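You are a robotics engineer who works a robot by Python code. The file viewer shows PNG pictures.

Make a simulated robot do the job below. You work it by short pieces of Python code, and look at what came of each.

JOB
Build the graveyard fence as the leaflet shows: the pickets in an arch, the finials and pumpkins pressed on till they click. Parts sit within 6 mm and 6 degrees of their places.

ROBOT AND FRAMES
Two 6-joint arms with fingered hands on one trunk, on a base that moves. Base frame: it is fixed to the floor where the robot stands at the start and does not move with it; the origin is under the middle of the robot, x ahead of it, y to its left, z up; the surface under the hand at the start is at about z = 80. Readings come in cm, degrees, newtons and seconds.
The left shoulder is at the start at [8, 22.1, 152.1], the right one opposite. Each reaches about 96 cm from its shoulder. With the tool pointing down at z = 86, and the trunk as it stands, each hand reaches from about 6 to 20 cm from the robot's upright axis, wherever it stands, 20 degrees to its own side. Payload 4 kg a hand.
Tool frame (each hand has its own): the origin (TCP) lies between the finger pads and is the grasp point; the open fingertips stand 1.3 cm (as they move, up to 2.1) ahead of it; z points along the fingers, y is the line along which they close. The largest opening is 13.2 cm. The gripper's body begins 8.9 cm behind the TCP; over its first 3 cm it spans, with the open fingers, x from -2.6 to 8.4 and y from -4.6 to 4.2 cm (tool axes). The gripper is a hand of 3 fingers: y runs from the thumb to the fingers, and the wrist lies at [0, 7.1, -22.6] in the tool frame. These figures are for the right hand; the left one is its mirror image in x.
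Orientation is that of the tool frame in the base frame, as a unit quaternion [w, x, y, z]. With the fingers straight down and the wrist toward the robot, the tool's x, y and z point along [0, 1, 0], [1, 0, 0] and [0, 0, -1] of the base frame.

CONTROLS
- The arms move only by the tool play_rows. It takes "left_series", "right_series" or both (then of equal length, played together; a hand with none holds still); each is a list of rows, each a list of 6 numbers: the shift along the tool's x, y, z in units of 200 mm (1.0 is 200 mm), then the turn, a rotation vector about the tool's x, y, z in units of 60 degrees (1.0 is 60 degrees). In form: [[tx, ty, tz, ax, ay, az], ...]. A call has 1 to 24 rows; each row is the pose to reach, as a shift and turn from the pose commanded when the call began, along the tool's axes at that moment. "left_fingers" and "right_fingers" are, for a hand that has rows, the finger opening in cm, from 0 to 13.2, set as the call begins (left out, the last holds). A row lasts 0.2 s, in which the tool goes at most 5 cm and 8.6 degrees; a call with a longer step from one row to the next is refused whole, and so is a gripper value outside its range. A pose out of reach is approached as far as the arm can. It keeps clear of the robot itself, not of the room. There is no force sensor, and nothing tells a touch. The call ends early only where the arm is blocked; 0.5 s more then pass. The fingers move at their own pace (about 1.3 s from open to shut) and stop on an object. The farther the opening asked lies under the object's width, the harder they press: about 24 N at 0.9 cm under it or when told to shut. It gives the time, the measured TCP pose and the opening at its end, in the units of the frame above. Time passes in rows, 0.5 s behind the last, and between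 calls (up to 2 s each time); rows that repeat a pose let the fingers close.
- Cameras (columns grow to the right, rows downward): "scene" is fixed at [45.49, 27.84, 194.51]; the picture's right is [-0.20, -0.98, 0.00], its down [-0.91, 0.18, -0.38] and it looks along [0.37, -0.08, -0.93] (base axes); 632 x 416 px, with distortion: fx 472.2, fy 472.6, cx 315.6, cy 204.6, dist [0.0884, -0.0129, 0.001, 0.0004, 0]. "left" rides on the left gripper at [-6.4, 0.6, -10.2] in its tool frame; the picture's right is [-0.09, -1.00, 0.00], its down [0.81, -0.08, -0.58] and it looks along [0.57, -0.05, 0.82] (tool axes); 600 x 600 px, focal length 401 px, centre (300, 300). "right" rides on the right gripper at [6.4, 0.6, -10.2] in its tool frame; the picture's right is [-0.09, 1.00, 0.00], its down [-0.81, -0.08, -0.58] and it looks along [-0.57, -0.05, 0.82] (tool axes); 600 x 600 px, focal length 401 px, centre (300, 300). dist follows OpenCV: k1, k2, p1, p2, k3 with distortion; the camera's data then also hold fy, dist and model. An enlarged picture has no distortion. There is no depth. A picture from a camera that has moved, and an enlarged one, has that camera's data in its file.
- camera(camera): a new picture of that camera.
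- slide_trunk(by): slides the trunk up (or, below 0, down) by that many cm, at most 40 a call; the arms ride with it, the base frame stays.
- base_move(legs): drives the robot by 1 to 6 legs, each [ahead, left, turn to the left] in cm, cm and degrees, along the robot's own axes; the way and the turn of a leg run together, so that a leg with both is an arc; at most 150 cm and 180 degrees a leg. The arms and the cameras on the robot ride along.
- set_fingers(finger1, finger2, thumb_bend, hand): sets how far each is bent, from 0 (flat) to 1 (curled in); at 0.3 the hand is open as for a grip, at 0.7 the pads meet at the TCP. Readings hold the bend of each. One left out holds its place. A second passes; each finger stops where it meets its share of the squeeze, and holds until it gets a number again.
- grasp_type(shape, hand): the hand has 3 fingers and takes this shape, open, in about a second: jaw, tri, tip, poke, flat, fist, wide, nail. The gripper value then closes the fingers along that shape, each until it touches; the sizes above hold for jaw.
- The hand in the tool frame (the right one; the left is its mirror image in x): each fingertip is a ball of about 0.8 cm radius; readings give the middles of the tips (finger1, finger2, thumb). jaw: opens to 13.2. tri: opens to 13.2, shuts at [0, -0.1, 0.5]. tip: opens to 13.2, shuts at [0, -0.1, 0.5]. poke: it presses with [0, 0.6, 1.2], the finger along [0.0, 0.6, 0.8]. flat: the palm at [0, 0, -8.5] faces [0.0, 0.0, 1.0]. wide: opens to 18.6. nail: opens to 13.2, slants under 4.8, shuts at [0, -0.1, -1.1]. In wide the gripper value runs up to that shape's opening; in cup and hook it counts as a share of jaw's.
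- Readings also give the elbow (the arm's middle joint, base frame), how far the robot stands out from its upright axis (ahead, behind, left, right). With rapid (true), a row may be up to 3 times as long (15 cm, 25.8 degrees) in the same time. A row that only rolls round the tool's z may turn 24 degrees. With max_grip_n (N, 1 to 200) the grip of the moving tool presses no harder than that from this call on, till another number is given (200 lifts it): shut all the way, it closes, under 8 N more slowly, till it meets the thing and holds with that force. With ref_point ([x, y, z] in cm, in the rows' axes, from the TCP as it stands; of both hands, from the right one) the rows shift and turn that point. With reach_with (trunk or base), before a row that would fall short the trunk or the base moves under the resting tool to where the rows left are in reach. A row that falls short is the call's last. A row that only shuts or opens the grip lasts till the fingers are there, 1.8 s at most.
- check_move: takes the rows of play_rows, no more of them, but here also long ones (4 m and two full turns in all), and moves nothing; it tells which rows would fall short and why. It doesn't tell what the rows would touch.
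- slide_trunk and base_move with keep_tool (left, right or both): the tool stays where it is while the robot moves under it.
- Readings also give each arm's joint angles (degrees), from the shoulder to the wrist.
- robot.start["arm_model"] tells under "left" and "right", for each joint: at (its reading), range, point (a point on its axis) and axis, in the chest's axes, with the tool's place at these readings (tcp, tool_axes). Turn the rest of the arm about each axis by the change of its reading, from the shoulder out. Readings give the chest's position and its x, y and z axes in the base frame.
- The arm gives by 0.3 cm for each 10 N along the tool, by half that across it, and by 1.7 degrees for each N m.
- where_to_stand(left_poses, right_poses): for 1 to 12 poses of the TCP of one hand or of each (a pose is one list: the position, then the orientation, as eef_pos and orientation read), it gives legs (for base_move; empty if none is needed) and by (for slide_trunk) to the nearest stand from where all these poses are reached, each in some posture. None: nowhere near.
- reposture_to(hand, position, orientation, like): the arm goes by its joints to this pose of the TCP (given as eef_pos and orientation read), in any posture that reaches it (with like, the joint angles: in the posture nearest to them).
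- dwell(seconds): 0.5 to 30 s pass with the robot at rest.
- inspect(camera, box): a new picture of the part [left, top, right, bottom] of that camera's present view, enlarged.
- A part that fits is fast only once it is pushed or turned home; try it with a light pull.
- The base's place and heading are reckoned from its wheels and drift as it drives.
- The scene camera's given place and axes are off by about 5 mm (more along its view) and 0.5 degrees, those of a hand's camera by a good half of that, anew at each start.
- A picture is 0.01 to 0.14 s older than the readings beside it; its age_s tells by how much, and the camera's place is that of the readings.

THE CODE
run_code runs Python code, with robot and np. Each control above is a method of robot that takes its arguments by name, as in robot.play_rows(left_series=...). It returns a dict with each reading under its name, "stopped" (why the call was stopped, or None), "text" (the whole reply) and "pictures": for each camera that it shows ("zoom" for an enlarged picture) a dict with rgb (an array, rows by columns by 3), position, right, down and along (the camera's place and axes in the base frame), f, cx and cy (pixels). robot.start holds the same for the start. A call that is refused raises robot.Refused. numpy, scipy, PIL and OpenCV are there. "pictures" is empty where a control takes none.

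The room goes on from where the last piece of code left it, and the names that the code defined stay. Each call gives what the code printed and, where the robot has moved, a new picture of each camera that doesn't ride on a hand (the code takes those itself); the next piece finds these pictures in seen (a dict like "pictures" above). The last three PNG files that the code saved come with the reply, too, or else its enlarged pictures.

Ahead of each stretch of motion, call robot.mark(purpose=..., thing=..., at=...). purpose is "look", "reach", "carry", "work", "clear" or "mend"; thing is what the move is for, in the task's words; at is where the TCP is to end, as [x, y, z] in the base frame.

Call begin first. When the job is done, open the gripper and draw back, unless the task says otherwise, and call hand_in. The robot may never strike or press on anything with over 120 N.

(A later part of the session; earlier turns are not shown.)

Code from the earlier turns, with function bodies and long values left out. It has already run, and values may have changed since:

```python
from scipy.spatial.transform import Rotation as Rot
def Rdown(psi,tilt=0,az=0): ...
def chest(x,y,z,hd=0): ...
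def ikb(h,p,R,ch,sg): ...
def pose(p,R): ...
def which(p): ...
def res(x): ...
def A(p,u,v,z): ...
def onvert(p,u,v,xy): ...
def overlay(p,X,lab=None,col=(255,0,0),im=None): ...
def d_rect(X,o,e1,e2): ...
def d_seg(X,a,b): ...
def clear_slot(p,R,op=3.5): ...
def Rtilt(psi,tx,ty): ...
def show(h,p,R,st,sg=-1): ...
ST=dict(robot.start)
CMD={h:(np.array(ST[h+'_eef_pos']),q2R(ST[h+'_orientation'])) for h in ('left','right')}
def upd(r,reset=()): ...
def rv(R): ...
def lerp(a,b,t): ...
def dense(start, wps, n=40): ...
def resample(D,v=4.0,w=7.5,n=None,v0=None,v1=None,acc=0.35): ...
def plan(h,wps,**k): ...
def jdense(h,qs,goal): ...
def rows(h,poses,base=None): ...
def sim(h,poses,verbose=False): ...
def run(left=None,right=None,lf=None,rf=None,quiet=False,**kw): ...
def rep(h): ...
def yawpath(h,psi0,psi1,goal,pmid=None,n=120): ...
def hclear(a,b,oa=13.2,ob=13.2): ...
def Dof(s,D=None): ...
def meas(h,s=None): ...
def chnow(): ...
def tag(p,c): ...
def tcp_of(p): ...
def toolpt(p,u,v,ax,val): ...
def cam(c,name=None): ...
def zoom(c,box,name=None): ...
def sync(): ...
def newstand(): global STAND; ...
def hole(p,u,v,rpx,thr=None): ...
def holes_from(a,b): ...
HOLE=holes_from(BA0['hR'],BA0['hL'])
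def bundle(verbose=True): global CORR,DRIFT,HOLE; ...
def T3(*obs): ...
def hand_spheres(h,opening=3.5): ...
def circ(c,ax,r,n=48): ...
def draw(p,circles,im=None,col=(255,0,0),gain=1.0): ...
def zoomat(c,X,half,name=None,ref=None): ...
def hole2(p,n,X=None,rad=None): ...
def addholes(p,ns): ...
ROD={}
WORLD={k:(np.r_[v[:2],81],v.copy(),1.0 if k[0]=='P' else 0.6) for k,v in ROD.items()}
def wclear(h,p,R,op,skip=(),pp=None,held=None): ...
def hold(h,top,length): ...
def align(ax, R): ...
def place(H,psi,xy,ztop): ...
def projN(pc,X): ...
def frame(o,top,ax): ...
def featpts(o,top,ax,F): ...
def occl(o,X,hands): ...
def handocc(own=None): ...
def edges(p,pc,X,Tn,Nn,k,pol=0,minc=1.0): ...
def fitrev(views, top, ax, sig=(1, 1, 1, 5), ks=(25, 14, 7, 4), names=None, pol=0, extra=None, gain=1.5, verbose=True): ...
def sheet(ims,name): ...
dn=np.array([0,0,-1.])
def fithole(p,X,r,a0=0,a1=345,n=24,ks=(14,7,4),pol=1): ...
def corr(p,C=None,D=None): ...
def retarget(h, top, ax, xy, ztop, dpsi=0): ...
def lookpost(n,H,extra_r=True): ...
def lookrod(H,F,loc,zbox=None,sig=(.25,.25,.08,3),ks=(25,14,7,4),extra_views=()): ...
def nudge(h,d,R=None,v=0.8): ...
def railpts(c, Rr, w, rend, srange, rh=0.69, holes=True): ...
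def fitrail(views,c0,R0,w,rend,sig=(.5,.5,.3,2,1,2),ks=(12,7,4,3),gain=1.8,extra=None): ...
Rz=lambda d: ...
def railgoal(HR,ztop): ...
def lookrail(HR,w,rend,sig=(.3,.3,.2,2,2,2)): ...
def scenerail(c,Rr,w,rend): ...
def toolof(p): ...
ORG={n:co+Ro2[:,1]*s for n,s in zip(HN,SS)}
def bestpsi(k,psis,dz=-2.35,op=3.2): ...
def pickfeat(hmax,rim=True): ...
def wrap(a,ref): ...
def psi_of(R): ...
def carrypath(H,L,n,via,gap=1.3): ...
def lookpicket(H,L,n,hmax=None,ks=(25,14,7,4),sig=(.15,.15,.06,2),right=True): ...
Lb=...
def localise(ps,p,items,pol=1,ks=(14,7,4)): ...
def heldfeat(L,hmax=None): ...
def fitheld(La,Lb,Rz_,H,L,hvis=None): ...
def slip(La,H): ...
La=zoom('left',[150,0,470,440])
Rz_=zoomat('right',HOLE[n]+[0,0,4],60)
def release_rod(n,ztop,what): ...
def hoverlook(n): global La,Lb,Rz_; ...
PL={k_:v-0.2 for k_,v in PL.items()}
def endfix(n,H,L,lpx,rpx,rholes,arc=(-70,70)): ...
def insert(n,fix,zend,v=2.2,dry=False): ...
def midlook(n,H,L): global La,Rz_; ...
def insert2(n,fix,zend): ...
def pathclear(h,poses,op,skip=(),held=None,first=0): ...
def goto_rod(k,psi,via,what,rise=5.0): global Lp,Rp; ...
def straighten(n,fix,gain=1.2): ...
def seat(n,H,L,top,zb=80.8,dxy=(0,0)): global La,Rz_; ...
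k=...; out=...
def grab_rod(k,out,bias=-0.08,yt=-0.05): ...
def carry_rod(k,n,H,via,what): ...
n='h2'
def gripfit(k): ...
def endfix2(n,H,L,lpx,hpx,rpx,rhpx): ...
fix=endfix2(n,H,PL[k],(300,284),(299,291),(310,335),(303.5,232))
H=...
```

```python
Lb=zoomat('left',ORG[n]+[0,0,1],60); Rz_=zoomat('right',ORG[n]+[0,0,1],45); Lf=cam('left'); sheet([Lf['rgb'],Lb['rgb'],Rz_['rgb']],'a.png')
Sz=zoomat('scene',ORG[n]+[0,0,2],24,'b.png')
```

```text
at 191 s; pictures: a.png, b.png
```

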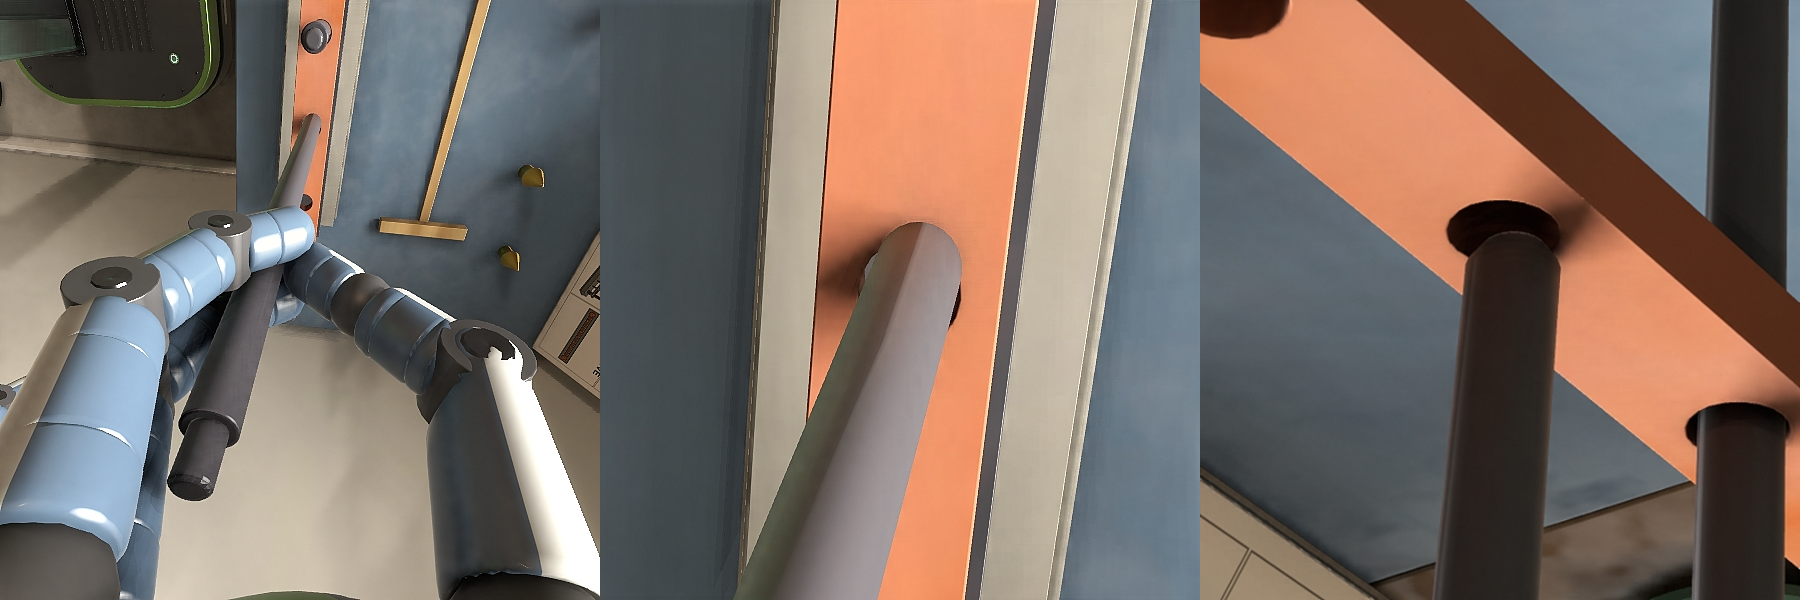

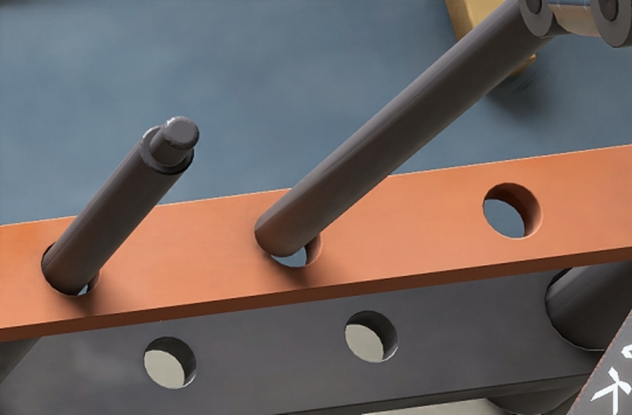

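```python
Rz_['shift']=ORG[n]-A(Rz_,303.5,232,99.78); Lb['shift']=ORG[n]-A(Lb,310,298,99.78); Lf['shift']=Lb['shift']
X,e=T3((Lb,318,265),(Rz_,312,250)); top=A(Lf,191,488,126.05); print(X-ORG[n],e,top-ORG[n],A(Rz_,312,250,99.78)-ORG[n],A(Sz,282,230,99.9)-ORG[n])
T,R=toolof(Lf); H=dict(top=R.T@(top-T),ax=R.T@(X-top)/np.linalg.norm(X-top)); print(H)
robot.mark(purpose='mend',thing='third-tallest picket caught on the rim of the rail hole',at=[float(HOLE[n][0]),float(HOLE[n][1]),101.4])
d=ORG[n]-X; p0,R0=CMD['left']
run(left=plan('left',[(p0+[0,0,0.6],R0),(p0+[d[0],d[1],0.6],R0)],v=0.5)); print(ST['left_fingertips'])
Lb=zoomat('left',ORG[n]+[0,0,1],60); Rz_=zoomat('right',ORG[n]+[0,0,1],45); Lf=cam('left'); sheet([Lf['rgb'],Lb['rgb'],Rz_['rgb']],'a.png')
Sz=zoomat('scene',ORG[n]+[0,0,2],24,'b.png')
```

```text
[ 0.131  0.402 -0.005] [0.05, 0.05] [-0.766  0.218 26.27 ] [0.167 0.373 0.   ] [0.177 0.18  0.12 ]
{'top': array([-0.004,  1.875, -6.887]), 'ax': array([-0.02 , -0.104,  0.994])}
left t 192.2 pos [ 69.702 -11.453 119.674] err [-0.22 -0.09  0.17] [ 0.27 -0.18 -0.09] open 0.0 q [ -42.   26.  103.  -21.  -98. -151.] chest z 155.99
[[-1.18, 0.49, 0.35], [1.16, 0.52, 0.5], [-0.02, -0.37, 0.38]]
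at 192 s; pictures: scene, a.png, b.png
```

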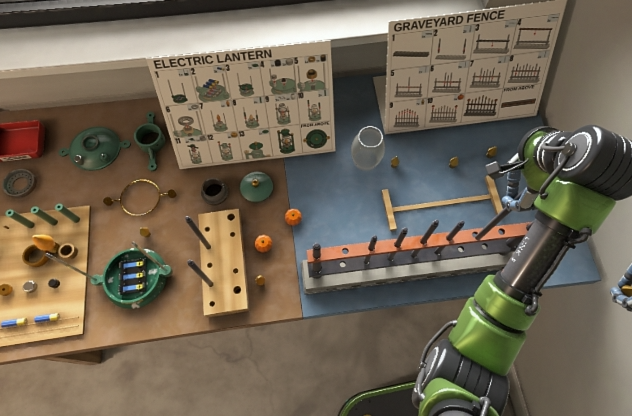

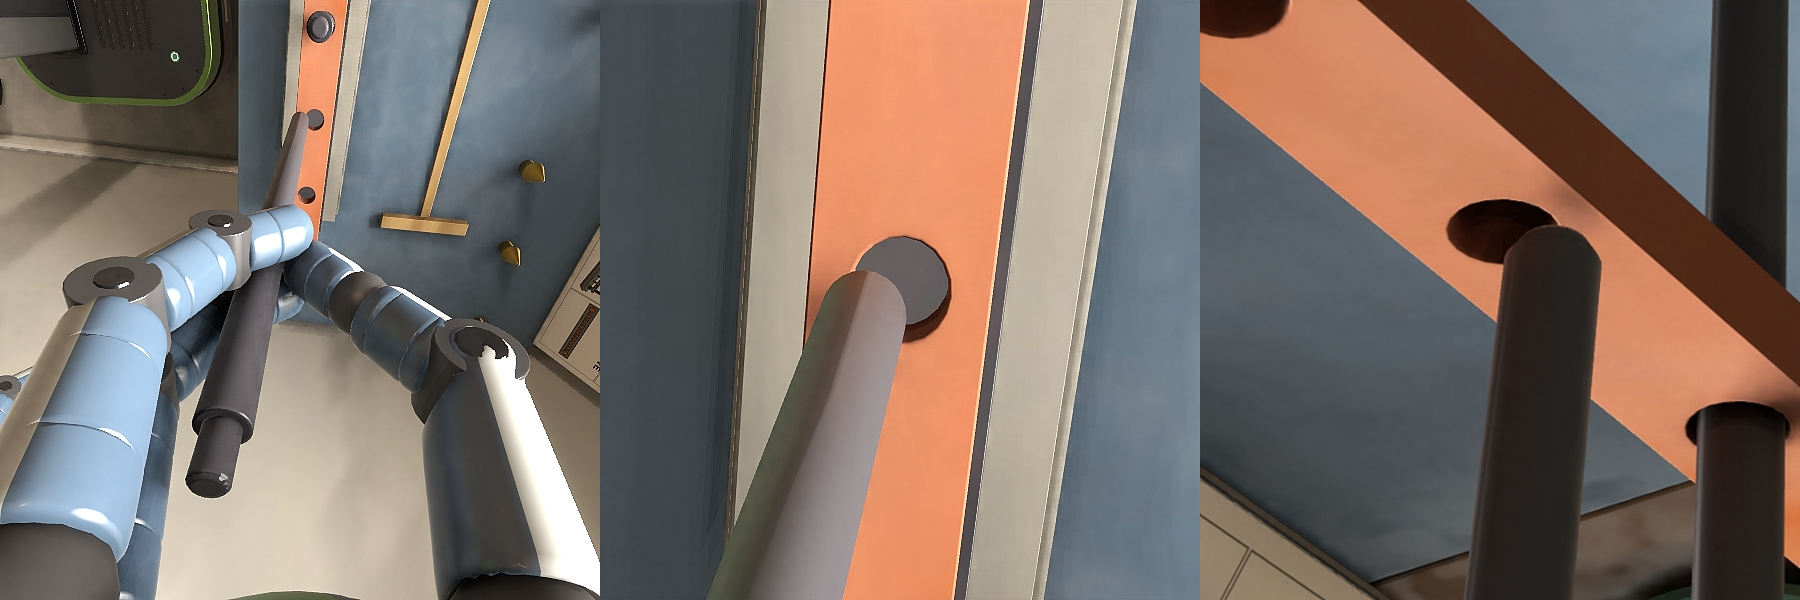

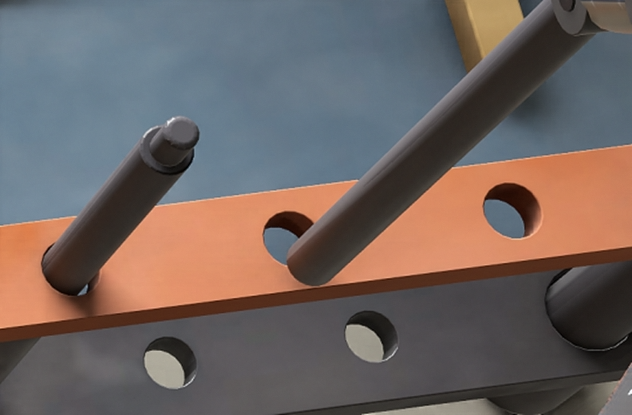

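```python
def endfix3(n,L,lpx,hpx,rpx,rhpx,tpx):
    for p in (Lf,Lb,Rz_): p.pop('shift',None)
    Rz_['shift']=ORG[n]-A(Rz_,*rhpx,99.78); s=ORG[n]-A(Lb,*hpx,99.78); Lb['shift']=s; Lf['shift']=s
    X,e=T3((Lb,*lpx),(Rz_,*rpx)); top=A(Lf,*tpx,X[2]+L-0.05); print('end',(X-ORG[n]).round(2),e,'top',(top-ORG[n]).round(2)); return top,X
top,X=endfix3(n,PL[k],(263,315),(302,289),(354,243),(303.5,232),(209,485))
d=ORG[n]-X; run(left=nudge('left',[d[0],d[1],0],v=0.5))
Lb=zoomat('left',ORG[n]+[0,0,1],60); Rz_=zoomat('right',ORG[n]+[0,0,1],45); Lf=cam('left'); sheet([Lf['rgb'],Lb['rgb'],Rz_['rgb']],'a.png')
```

```text
end [-0.68 -0.12  0.47] [0.21, 0.21] top [-0.6  -0.15 26.72]
left t 193.4 pos [ 70.462 -11.35  119.394] err [-0.14 -0.11 -0.11] [ 0.27 -0.18 -0.09] open 0.0 q [ -41.   27.  102.  -21.  -97. -151.] chest z 155.99
at 193 s; pictures: scene, a.png
```

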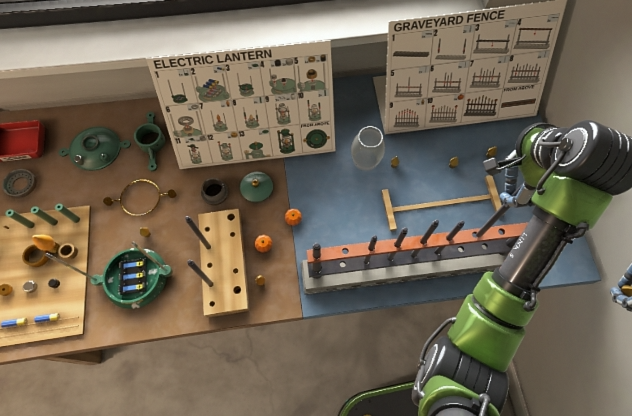

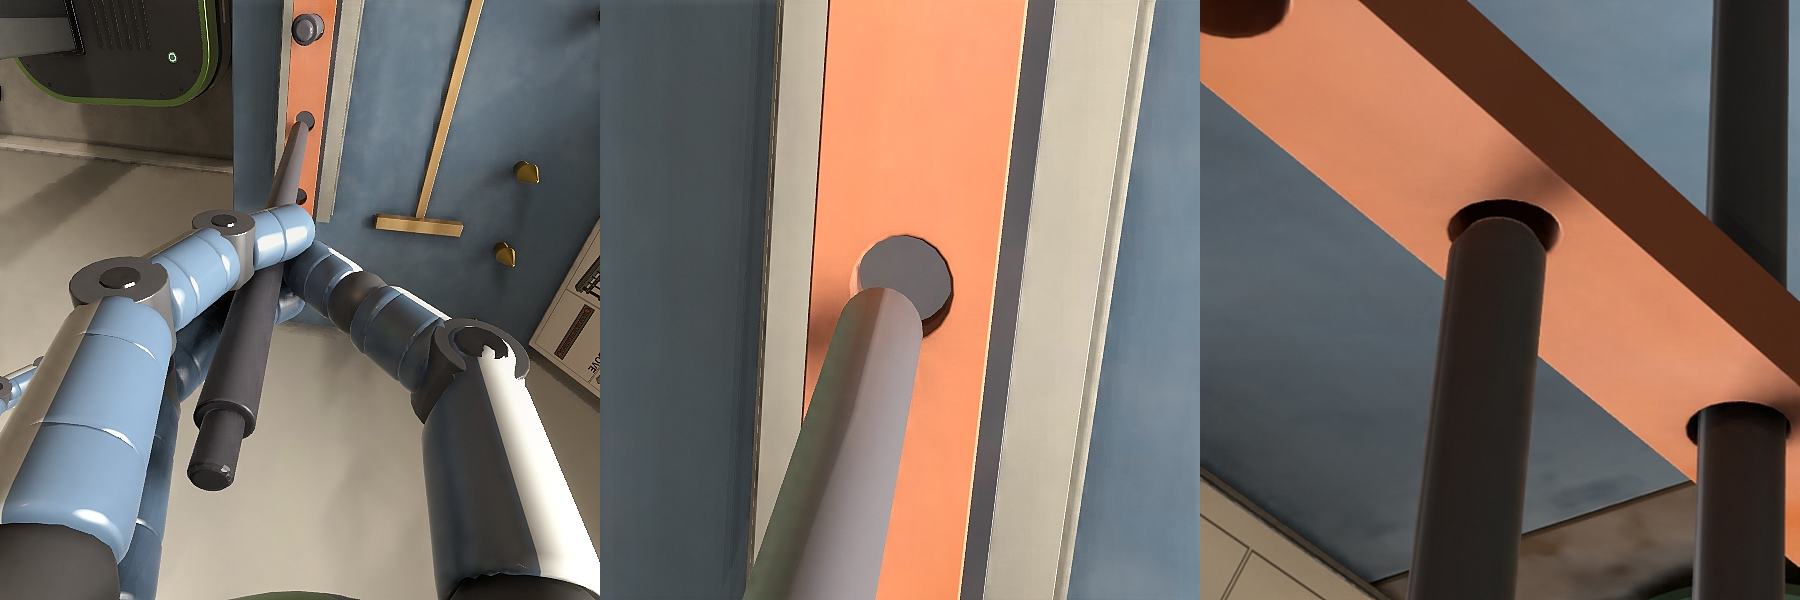

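```python
ims=[]
for i in range(3):
    p=zoom('left',[275,90,335,150]); ims.append(p['rgb'])
sheet(ims,'a.png')
Rz_=zoomat('right',ORG[n]+[0,0,1],45); Sz=zoomat('scene',ORG[n]+[0,0,2],24); Lb=zoomat('left',ORG[n]+[0,0,1],60); Lf=cam('left'); sheet([Lb['rgb'],Rz_['rgb'],Sz['rgb']],'b.png')
Lg=zoom('left',[170,180,370,380],'c.png')
```

```text
at 193 s; pictures: a.png, b.png, c.png
```

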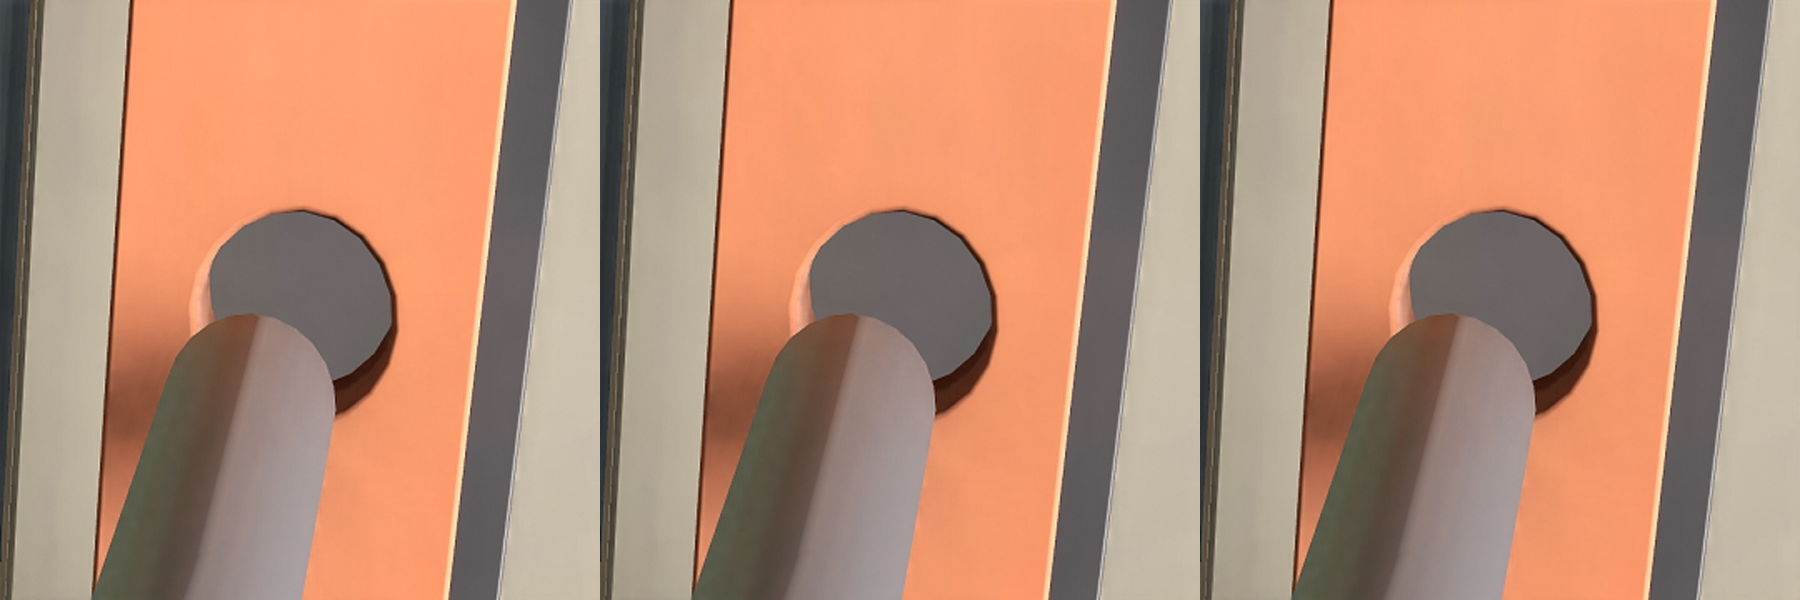

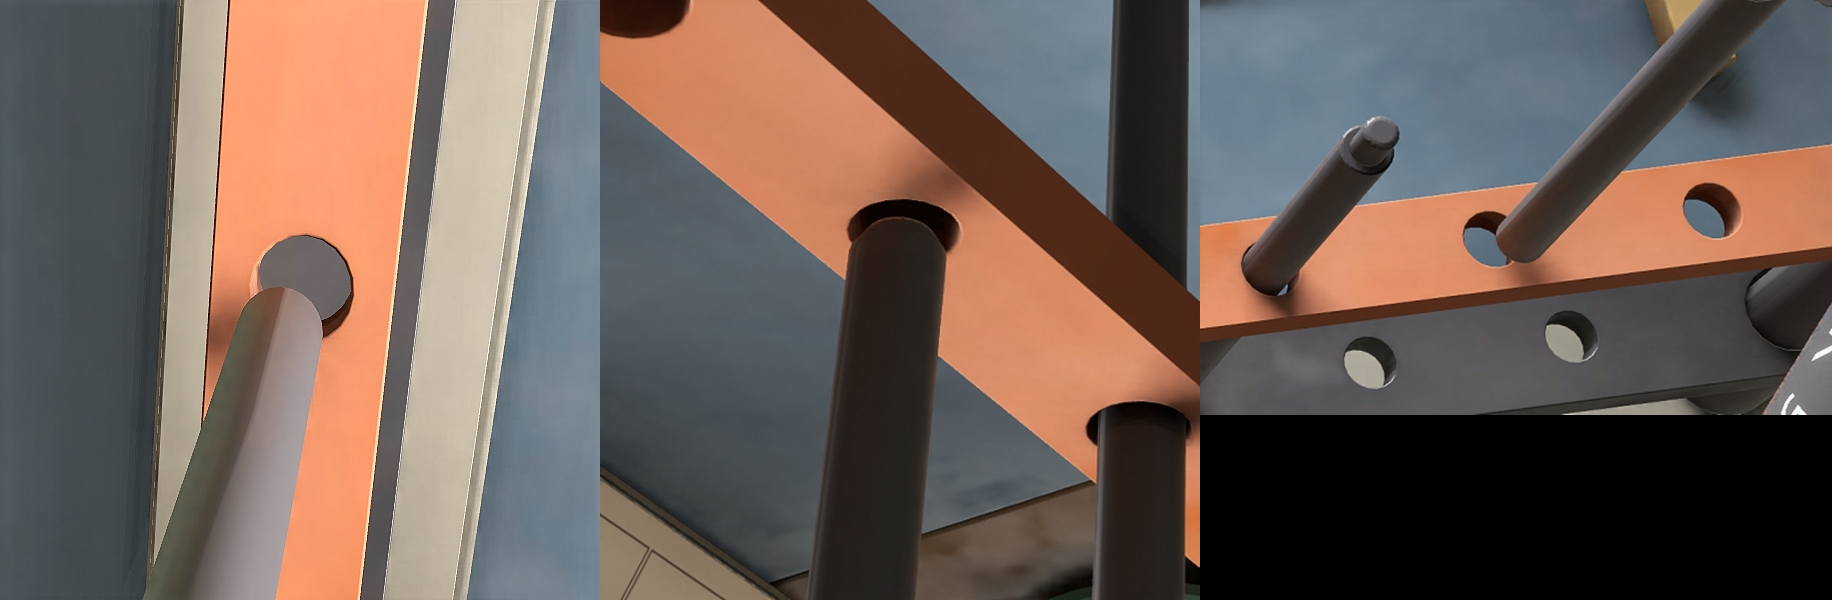

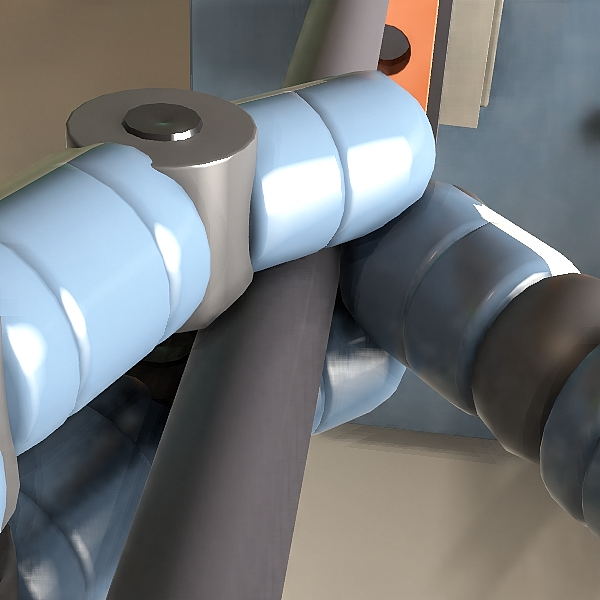

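```python
top,X=endfix3(n,PL[k],(281,331),(302,288),(298,234),(303.5,232),(211,478))
d=ORG[n]-X; run(left=nudge('left',[d[0],d[1],min(0,d[2]+0.25)],v=0.3))
Lb=zoomat('left',ORG[n]+[0,0,1],60); Rz_=zoomat('right',ORG[n]+[0,0,1],45); Lf=cam('left'); sheet([Lf['rgb'],Lb['rgb'],Rz_['rgb']],'a.png')
```

```text
end [-0.29 -0.47  0.37] [0.04, 0.04] top [ 0.04 -0.07 26.62]
left t 194.6 pos [ 70.689 -10.809 119.474] err [-0.21 -0.04  0.09] [ 0.27 -0.18 -0.09] open 0.0 q [ -40.   27.  102.  -20.  -97. -152.] chest z 155.99
at 195 s; pictures: scene, a.png
```

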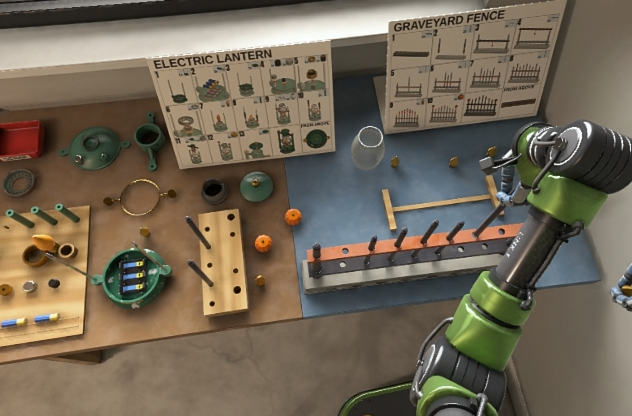

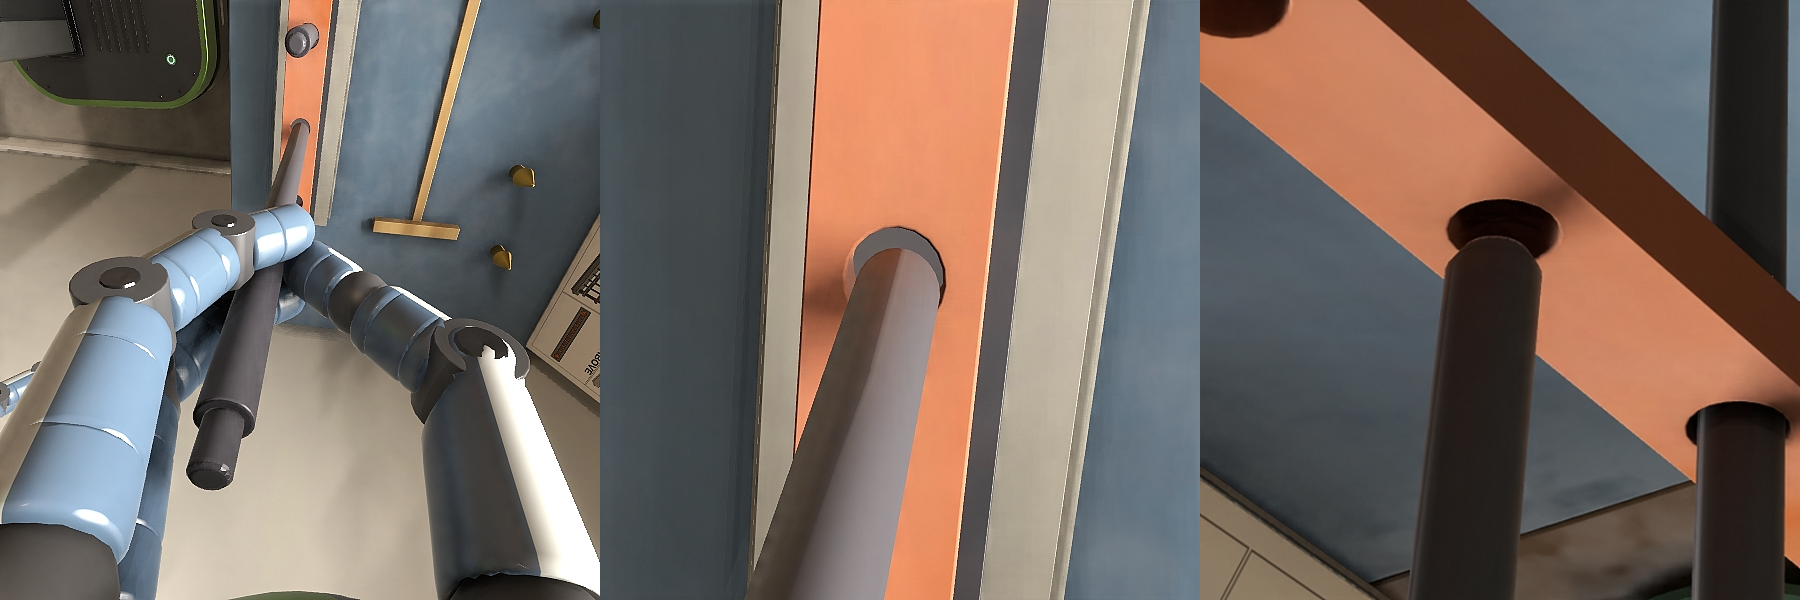

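```python
top,X=endfix3(n,PL[k],(297,293),(294,279),(294,253),(303.5,232),(210,477))
d=ORG[n]-X; p0,R0=CMD['left']
run(left=plan('left',[(p0+[d[0],d[1],-0.2],R0),(p0+[d[0],d[1],-1.4],R0)],v=0.4))
Lb=zoomat('left',ORG[n]+[0,0,1],60); Rz_=zoomat('right',ORG[n]+[0,0,1],45); Lf=cam('left'); sheet([Lf['rgb'],Lb['rgb'],Rz_['rgb']],'a.png')
```

```text
end [ 0.05 -0.1   0.32] [0.02, 0.02] top [ 0.35  0.48 26.57]
left t 195.9 pos [ 70.629 -10.739 118.054] err [-0.21 -0.07  0.07] [ 0.27 -0.18 -0.09] open 0.0 q [ -40.   25.  101.  -20.  -96. -151.] chest z 155.99
at 196 s; pictures: scene, a.png
```

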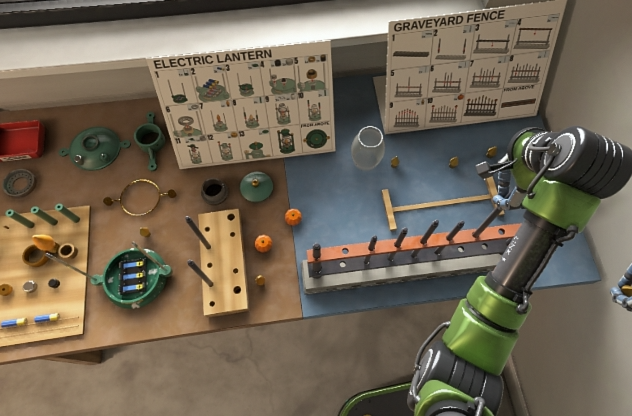

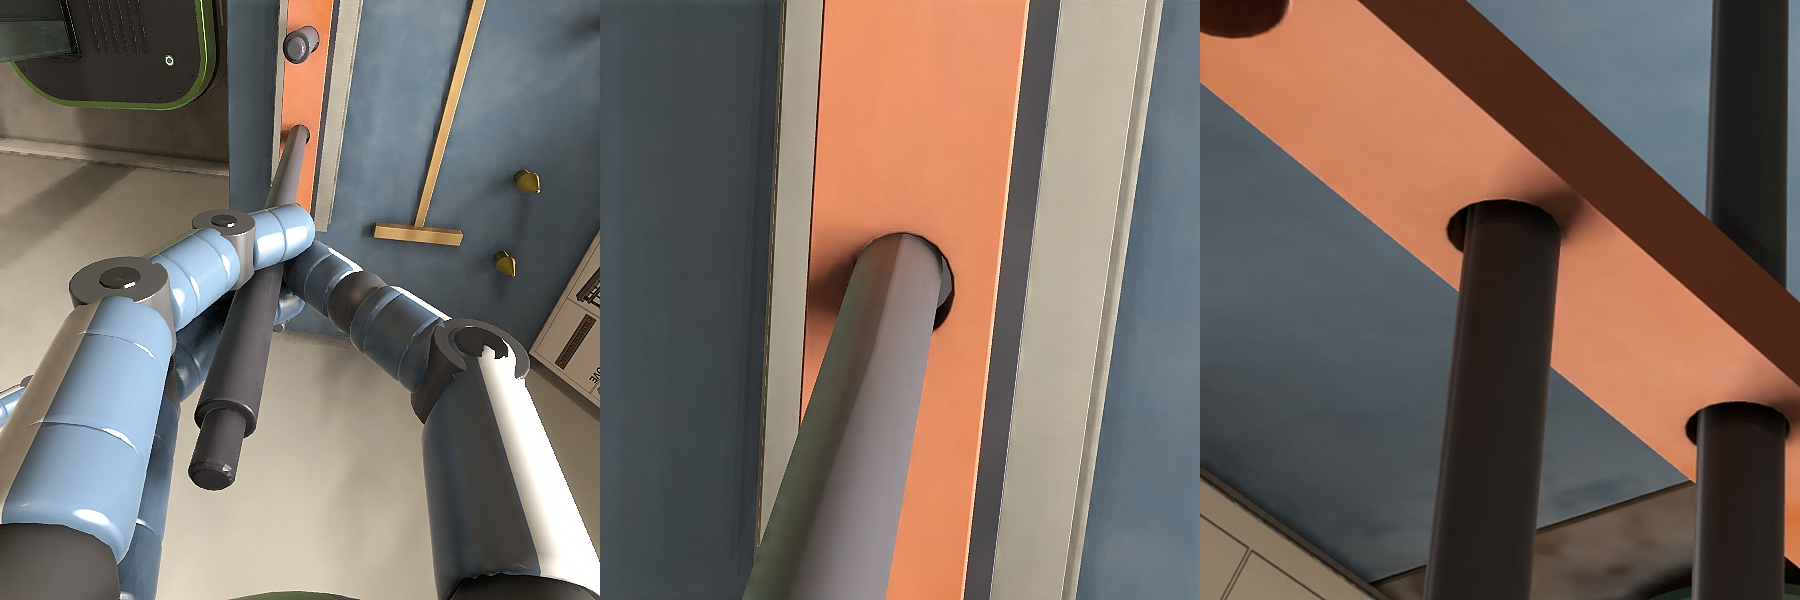

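```python
p0,R0=CMD['left']
run(left=plan('left',[(p0+[0,0,-0.8],R0),(p0+[-0.25,-0.42,-5],R0,1),(p0+[-0.25,-0.42,-8.8],R0)],v=1.5))
Rz_=zoomat('right',HOLE[n]+[0,0,7],45); Lf=cam('left'); Sz=zoomat('scene',HOLE[n]+[0,0,9],24); sheet([Lf['rgb'],Rz_['rgb'],Sz['rgb']],'a.png')
```

```text
left t 197.9 pos [ 70.451 -11.15  109.294] err [-0.14 -0.06  0.11] [ 0.27 -0.18 -0.09] open 0.0 q [ -41.   20.   93.  -20.  -83. -146.] chest z 155.99
at 198 s; pictures: scene, a.png
```

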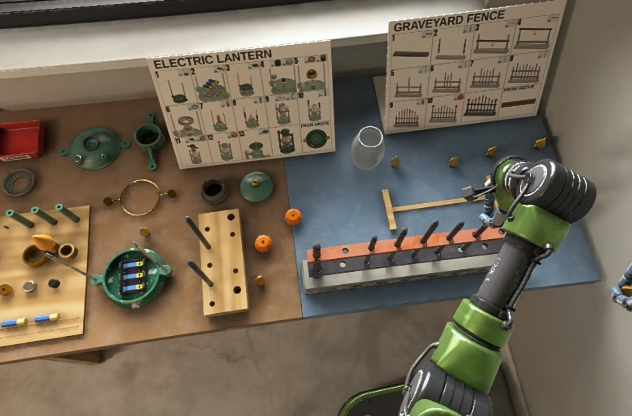

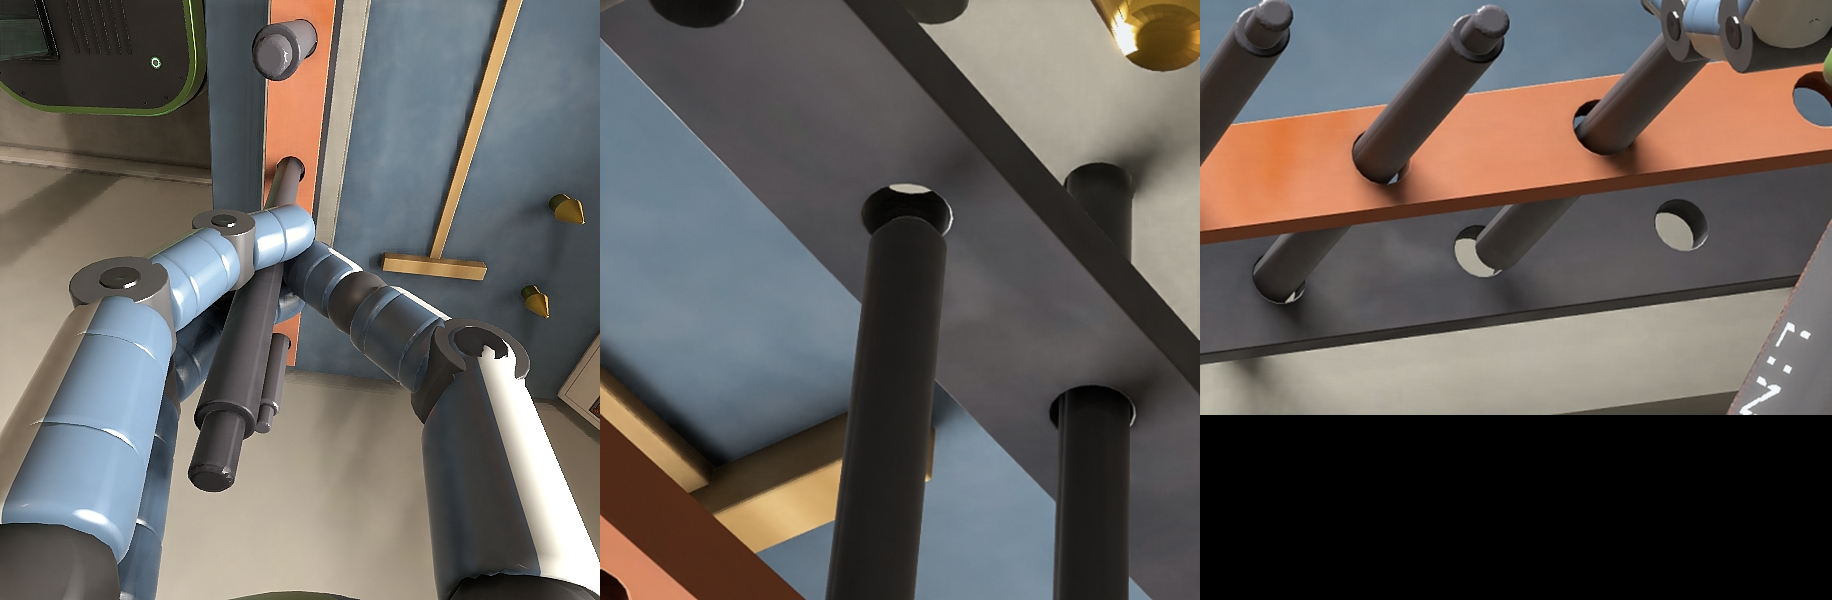

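```python
B=HOLE[n]+[0,0,5.2]
Rz_['shift']=B-A(Rz_,307,210,B[2]); Sz['shift']=B-A(Sz,280,251,B[2])
X,e=T3((Rz_,308,231),(Sz,297,251)); print(X-B,e)
```

```text
[-0.243 -0.184  0.715] [0.01, 0.01]
at 198 s; pictures: none, as the robot has not moved
```

```python
p0,R0=CMD['left']; d=B-X; w=np.cross(dn,np.r_[d[:2],0])/18.8*1.1; print(np.degrees(w))
G=p0+R0@np.array([0,1.1,0.3]); dR=Rot.from_rotvec(w).as_matrix()
run(left=plan('left',[(G+dR@(p0-G)+[0,0,-0.3],dR@R0)],v=0.5,w=0.7))
Rz_=zoomat('right',HOLE[n]+[0,0,7],45); Sz=zoomat('scene',HOLE[n]+[0,0,9],24); sheet([Rz_['rgb'],Sz['rgb']],'a.png')
```

```text
[ 0.616 -0.816  0.   ]
left t 198.6 pos [ 70.471 -11.15  108.934] err [-0.12 -0.06  0.03] [-0.04 -0.03 -0.02] open 0.0 q [ -41.   20.   93.  -21.  -83. -146.] chest z 155.99
at 199 s; pictures: scene, a.png
```

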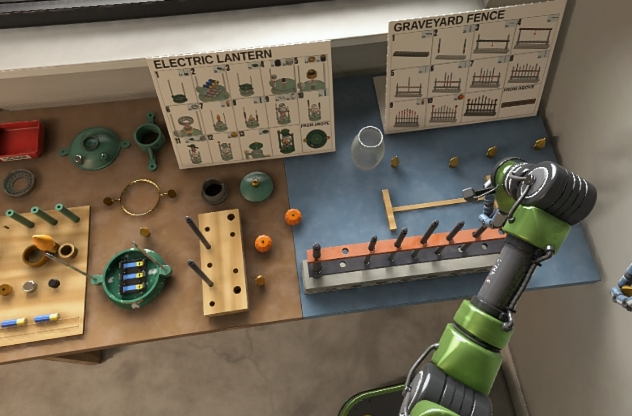

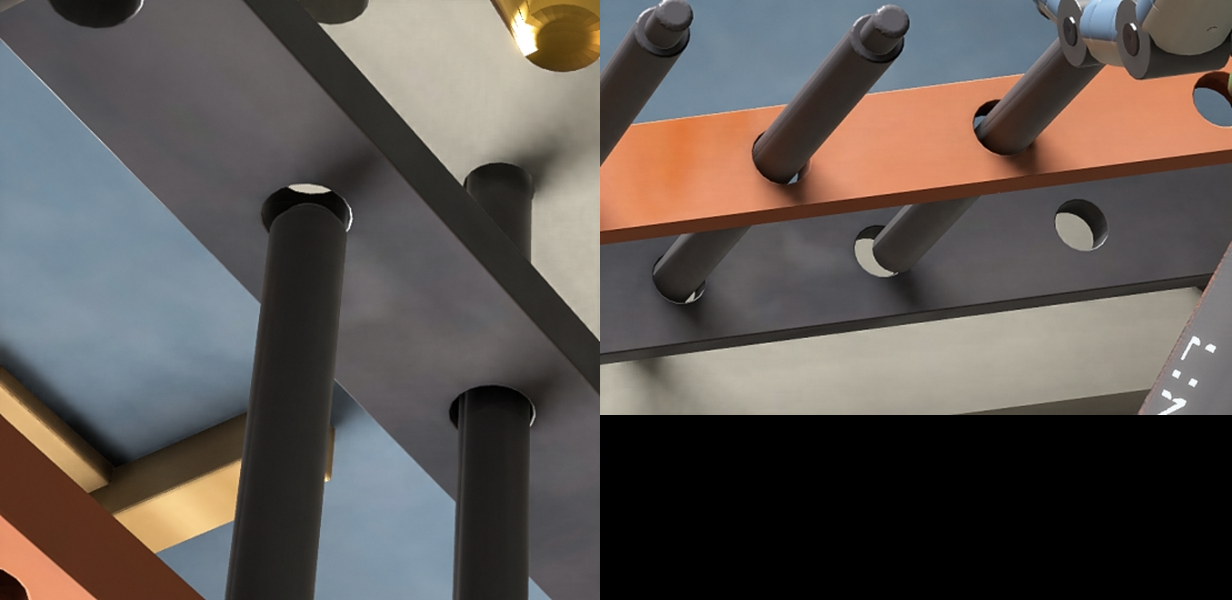

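```python
Rz_['shift']=B-A(Rz_,307,210,B[2]); Sz['shift']=B-A(Sz,280,251,B[2])
X,e=T3((Rz_,308,217),(Sz,294,253)); print(X-B,e)
d=(X-B)*0.95; p0,R0=CMD['left']
run(left=plan('left',[(p0+[d[0],d[1],0],R0),(p0+[d[0],d[1],-1.2],R0)],v=0.35))
Rz_=zoomat('right',HOLE[n]+[0,0,7],45); Sz=zoomat('scene',HOLE[n]+[0,0,9],24); Lf=cam('left'); sheet([Lf['rgb'],Rz_['rgb'],Sz['rgb']],'a.png')
```

```text
[-0.219 -0.195  0.42 ] [0.0, 0.0]
left t 200.2 pos [ 70.311 -11.221 107.684] err [-0.07  0.05 -0.02] [-0.04 -0.03 -0.02] open 0.0 q [ -42.   19.   92.  -21.  -81. -145.] chest z 155.99
at 200 s; pictures: scene, a.png
```

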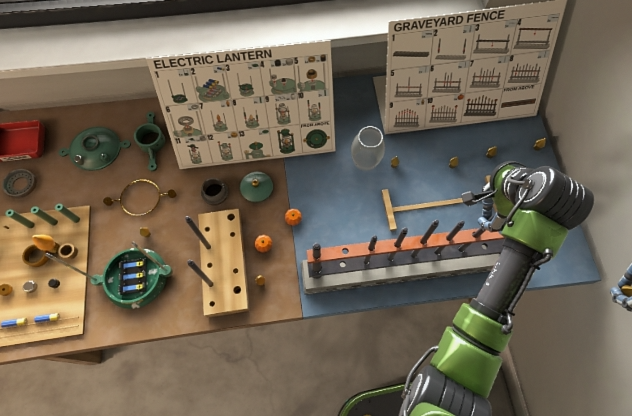

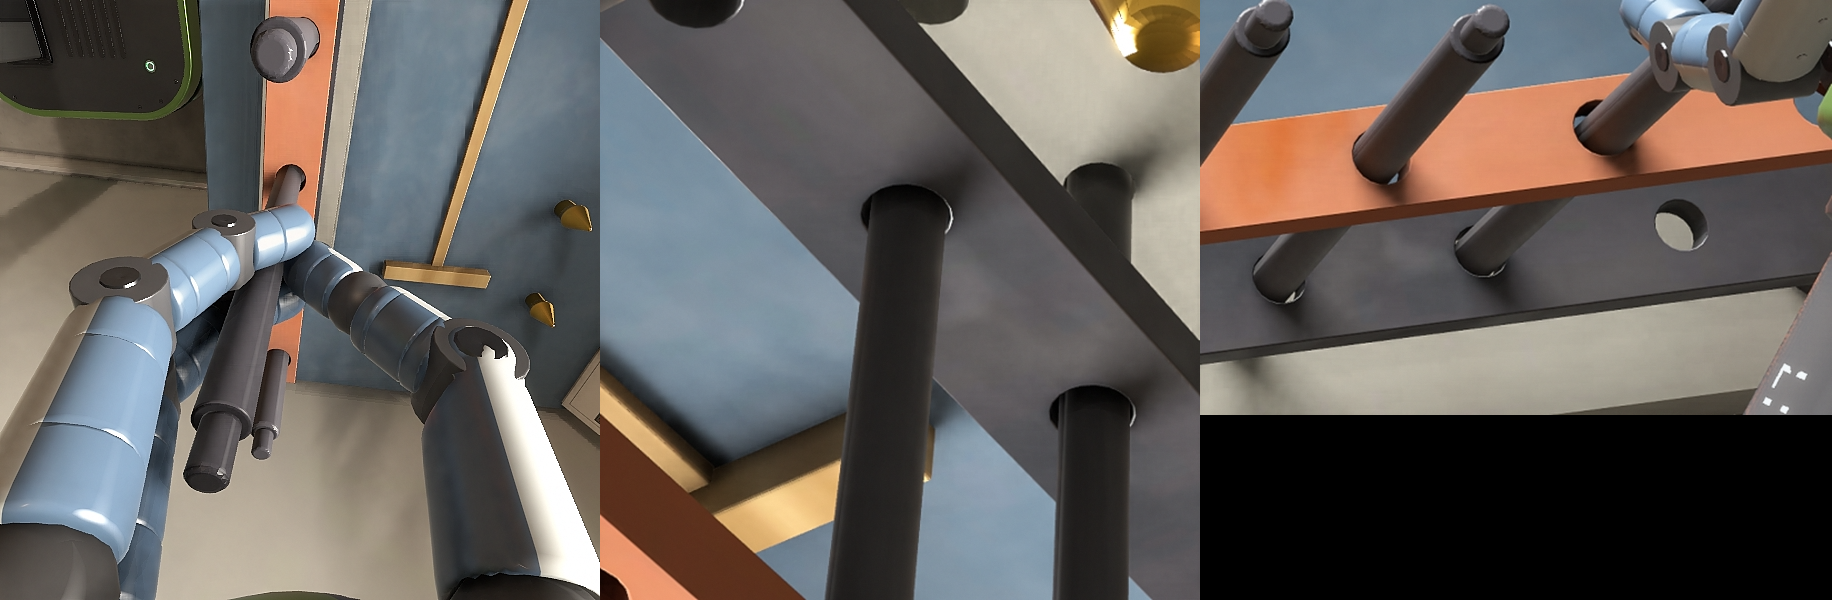

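```python
p0,R0=CMD['left']
pl=plan('left',[(p0+[0.1,0.09,-5.3],R0)],v=1.0,v1=(0.5,1.2)); print(wclear('left',meas('left')[0]+[0.1,0.1,-6.1],R0,0.3))
run(left=pl)
Rz_=zoomat('right',HOLE[n]+[0,0,2],45); Lf=cam('left'); sheet([Lf['rgb'],Rz_['rgb']],'a.png')
```

```text
(np.float64(0.5089704532398465), 'orange')
left t 202.3 pos [ 70.331 -11.201 102.534] err [-0.15 -0.02  0.13] [-0.12  0.05 -0.02] open 0.0 q [ -42.   18.   85.  -22.  -73. -142.] chest z 155.99
at 202 s; pictures: scene, a.png
```

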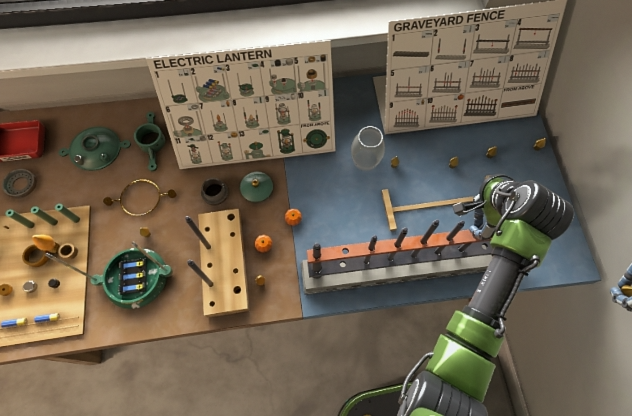

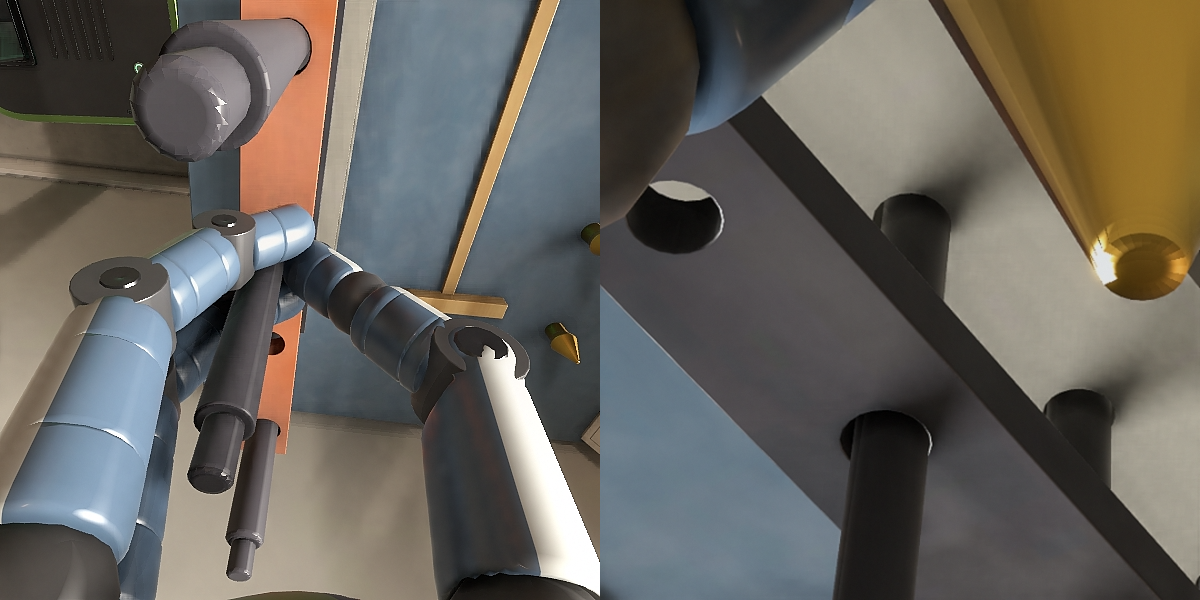

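```python
run(left=nudge('left',[0,0,-0.85],v=0.5)); print(ST['left_bend'])
r=upd(robot.set_fingers(finger1=0.58,hand='left')); print(ST['left_bend'],ST['left_fingertips'])
Lf=cam('left'); Rz_=zoomat('right',HOLE[n]+[0,0,2],45); sheet([Lf['rgb'],Rz_['rgb']],'a.png')
```

```text
left t 204.0 pos [ 70.371 -11.28  101.574] err [-0.11 -0.1   0.02] [-0.04 -0.03 -0.02] open 0.0 q [ -41.   18.   84.  -22.  -72. -141.] chest z 155.99
[0.71, 0.71, 0.7]
[0.69, 0.71, 0.7] [[-1.18, 1.03, 0.48], [1.16, 0.52, 0.5], [-0.01, -0.45, 0.23]]
at 206 s; pictures: scene, a.png
```

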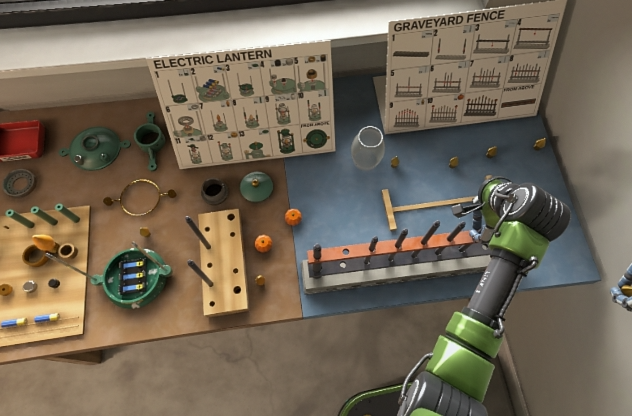

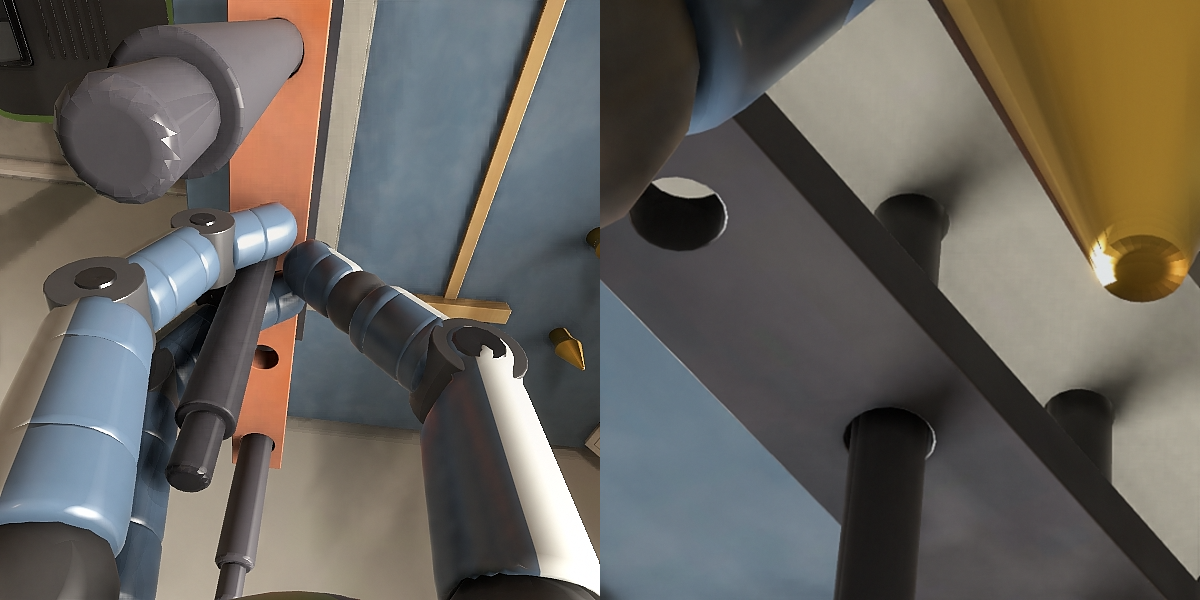

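```python
run(left=[CMD['left']],lf=2.4,max_grip_n=10); print(ST['left_bend'],ST['left_fingertips'])
Lf=cam('left'); Rz_=zoomat('right',HOLE[n]+[0,0,2],45); sheet([Lf['rgb'],Rz_['rgb']],'a.png')
```

```text
left t 207.4 pos [ 70.321 -11.271 101.594] err [-0.16 -0.09  0.04] [-0.12  0.05 -0.02] open 2.66 q [ -42.   18.   84.  -22.  -72. -141.] chest z 155.99
[0.62, 0.61, 0.62] [[-1.19, 2.09, 0.51], [1.21, 2.21, 0.51], [0.01, -2.08, 0.51]]
at 207 s; pictures: scene, a.png
```

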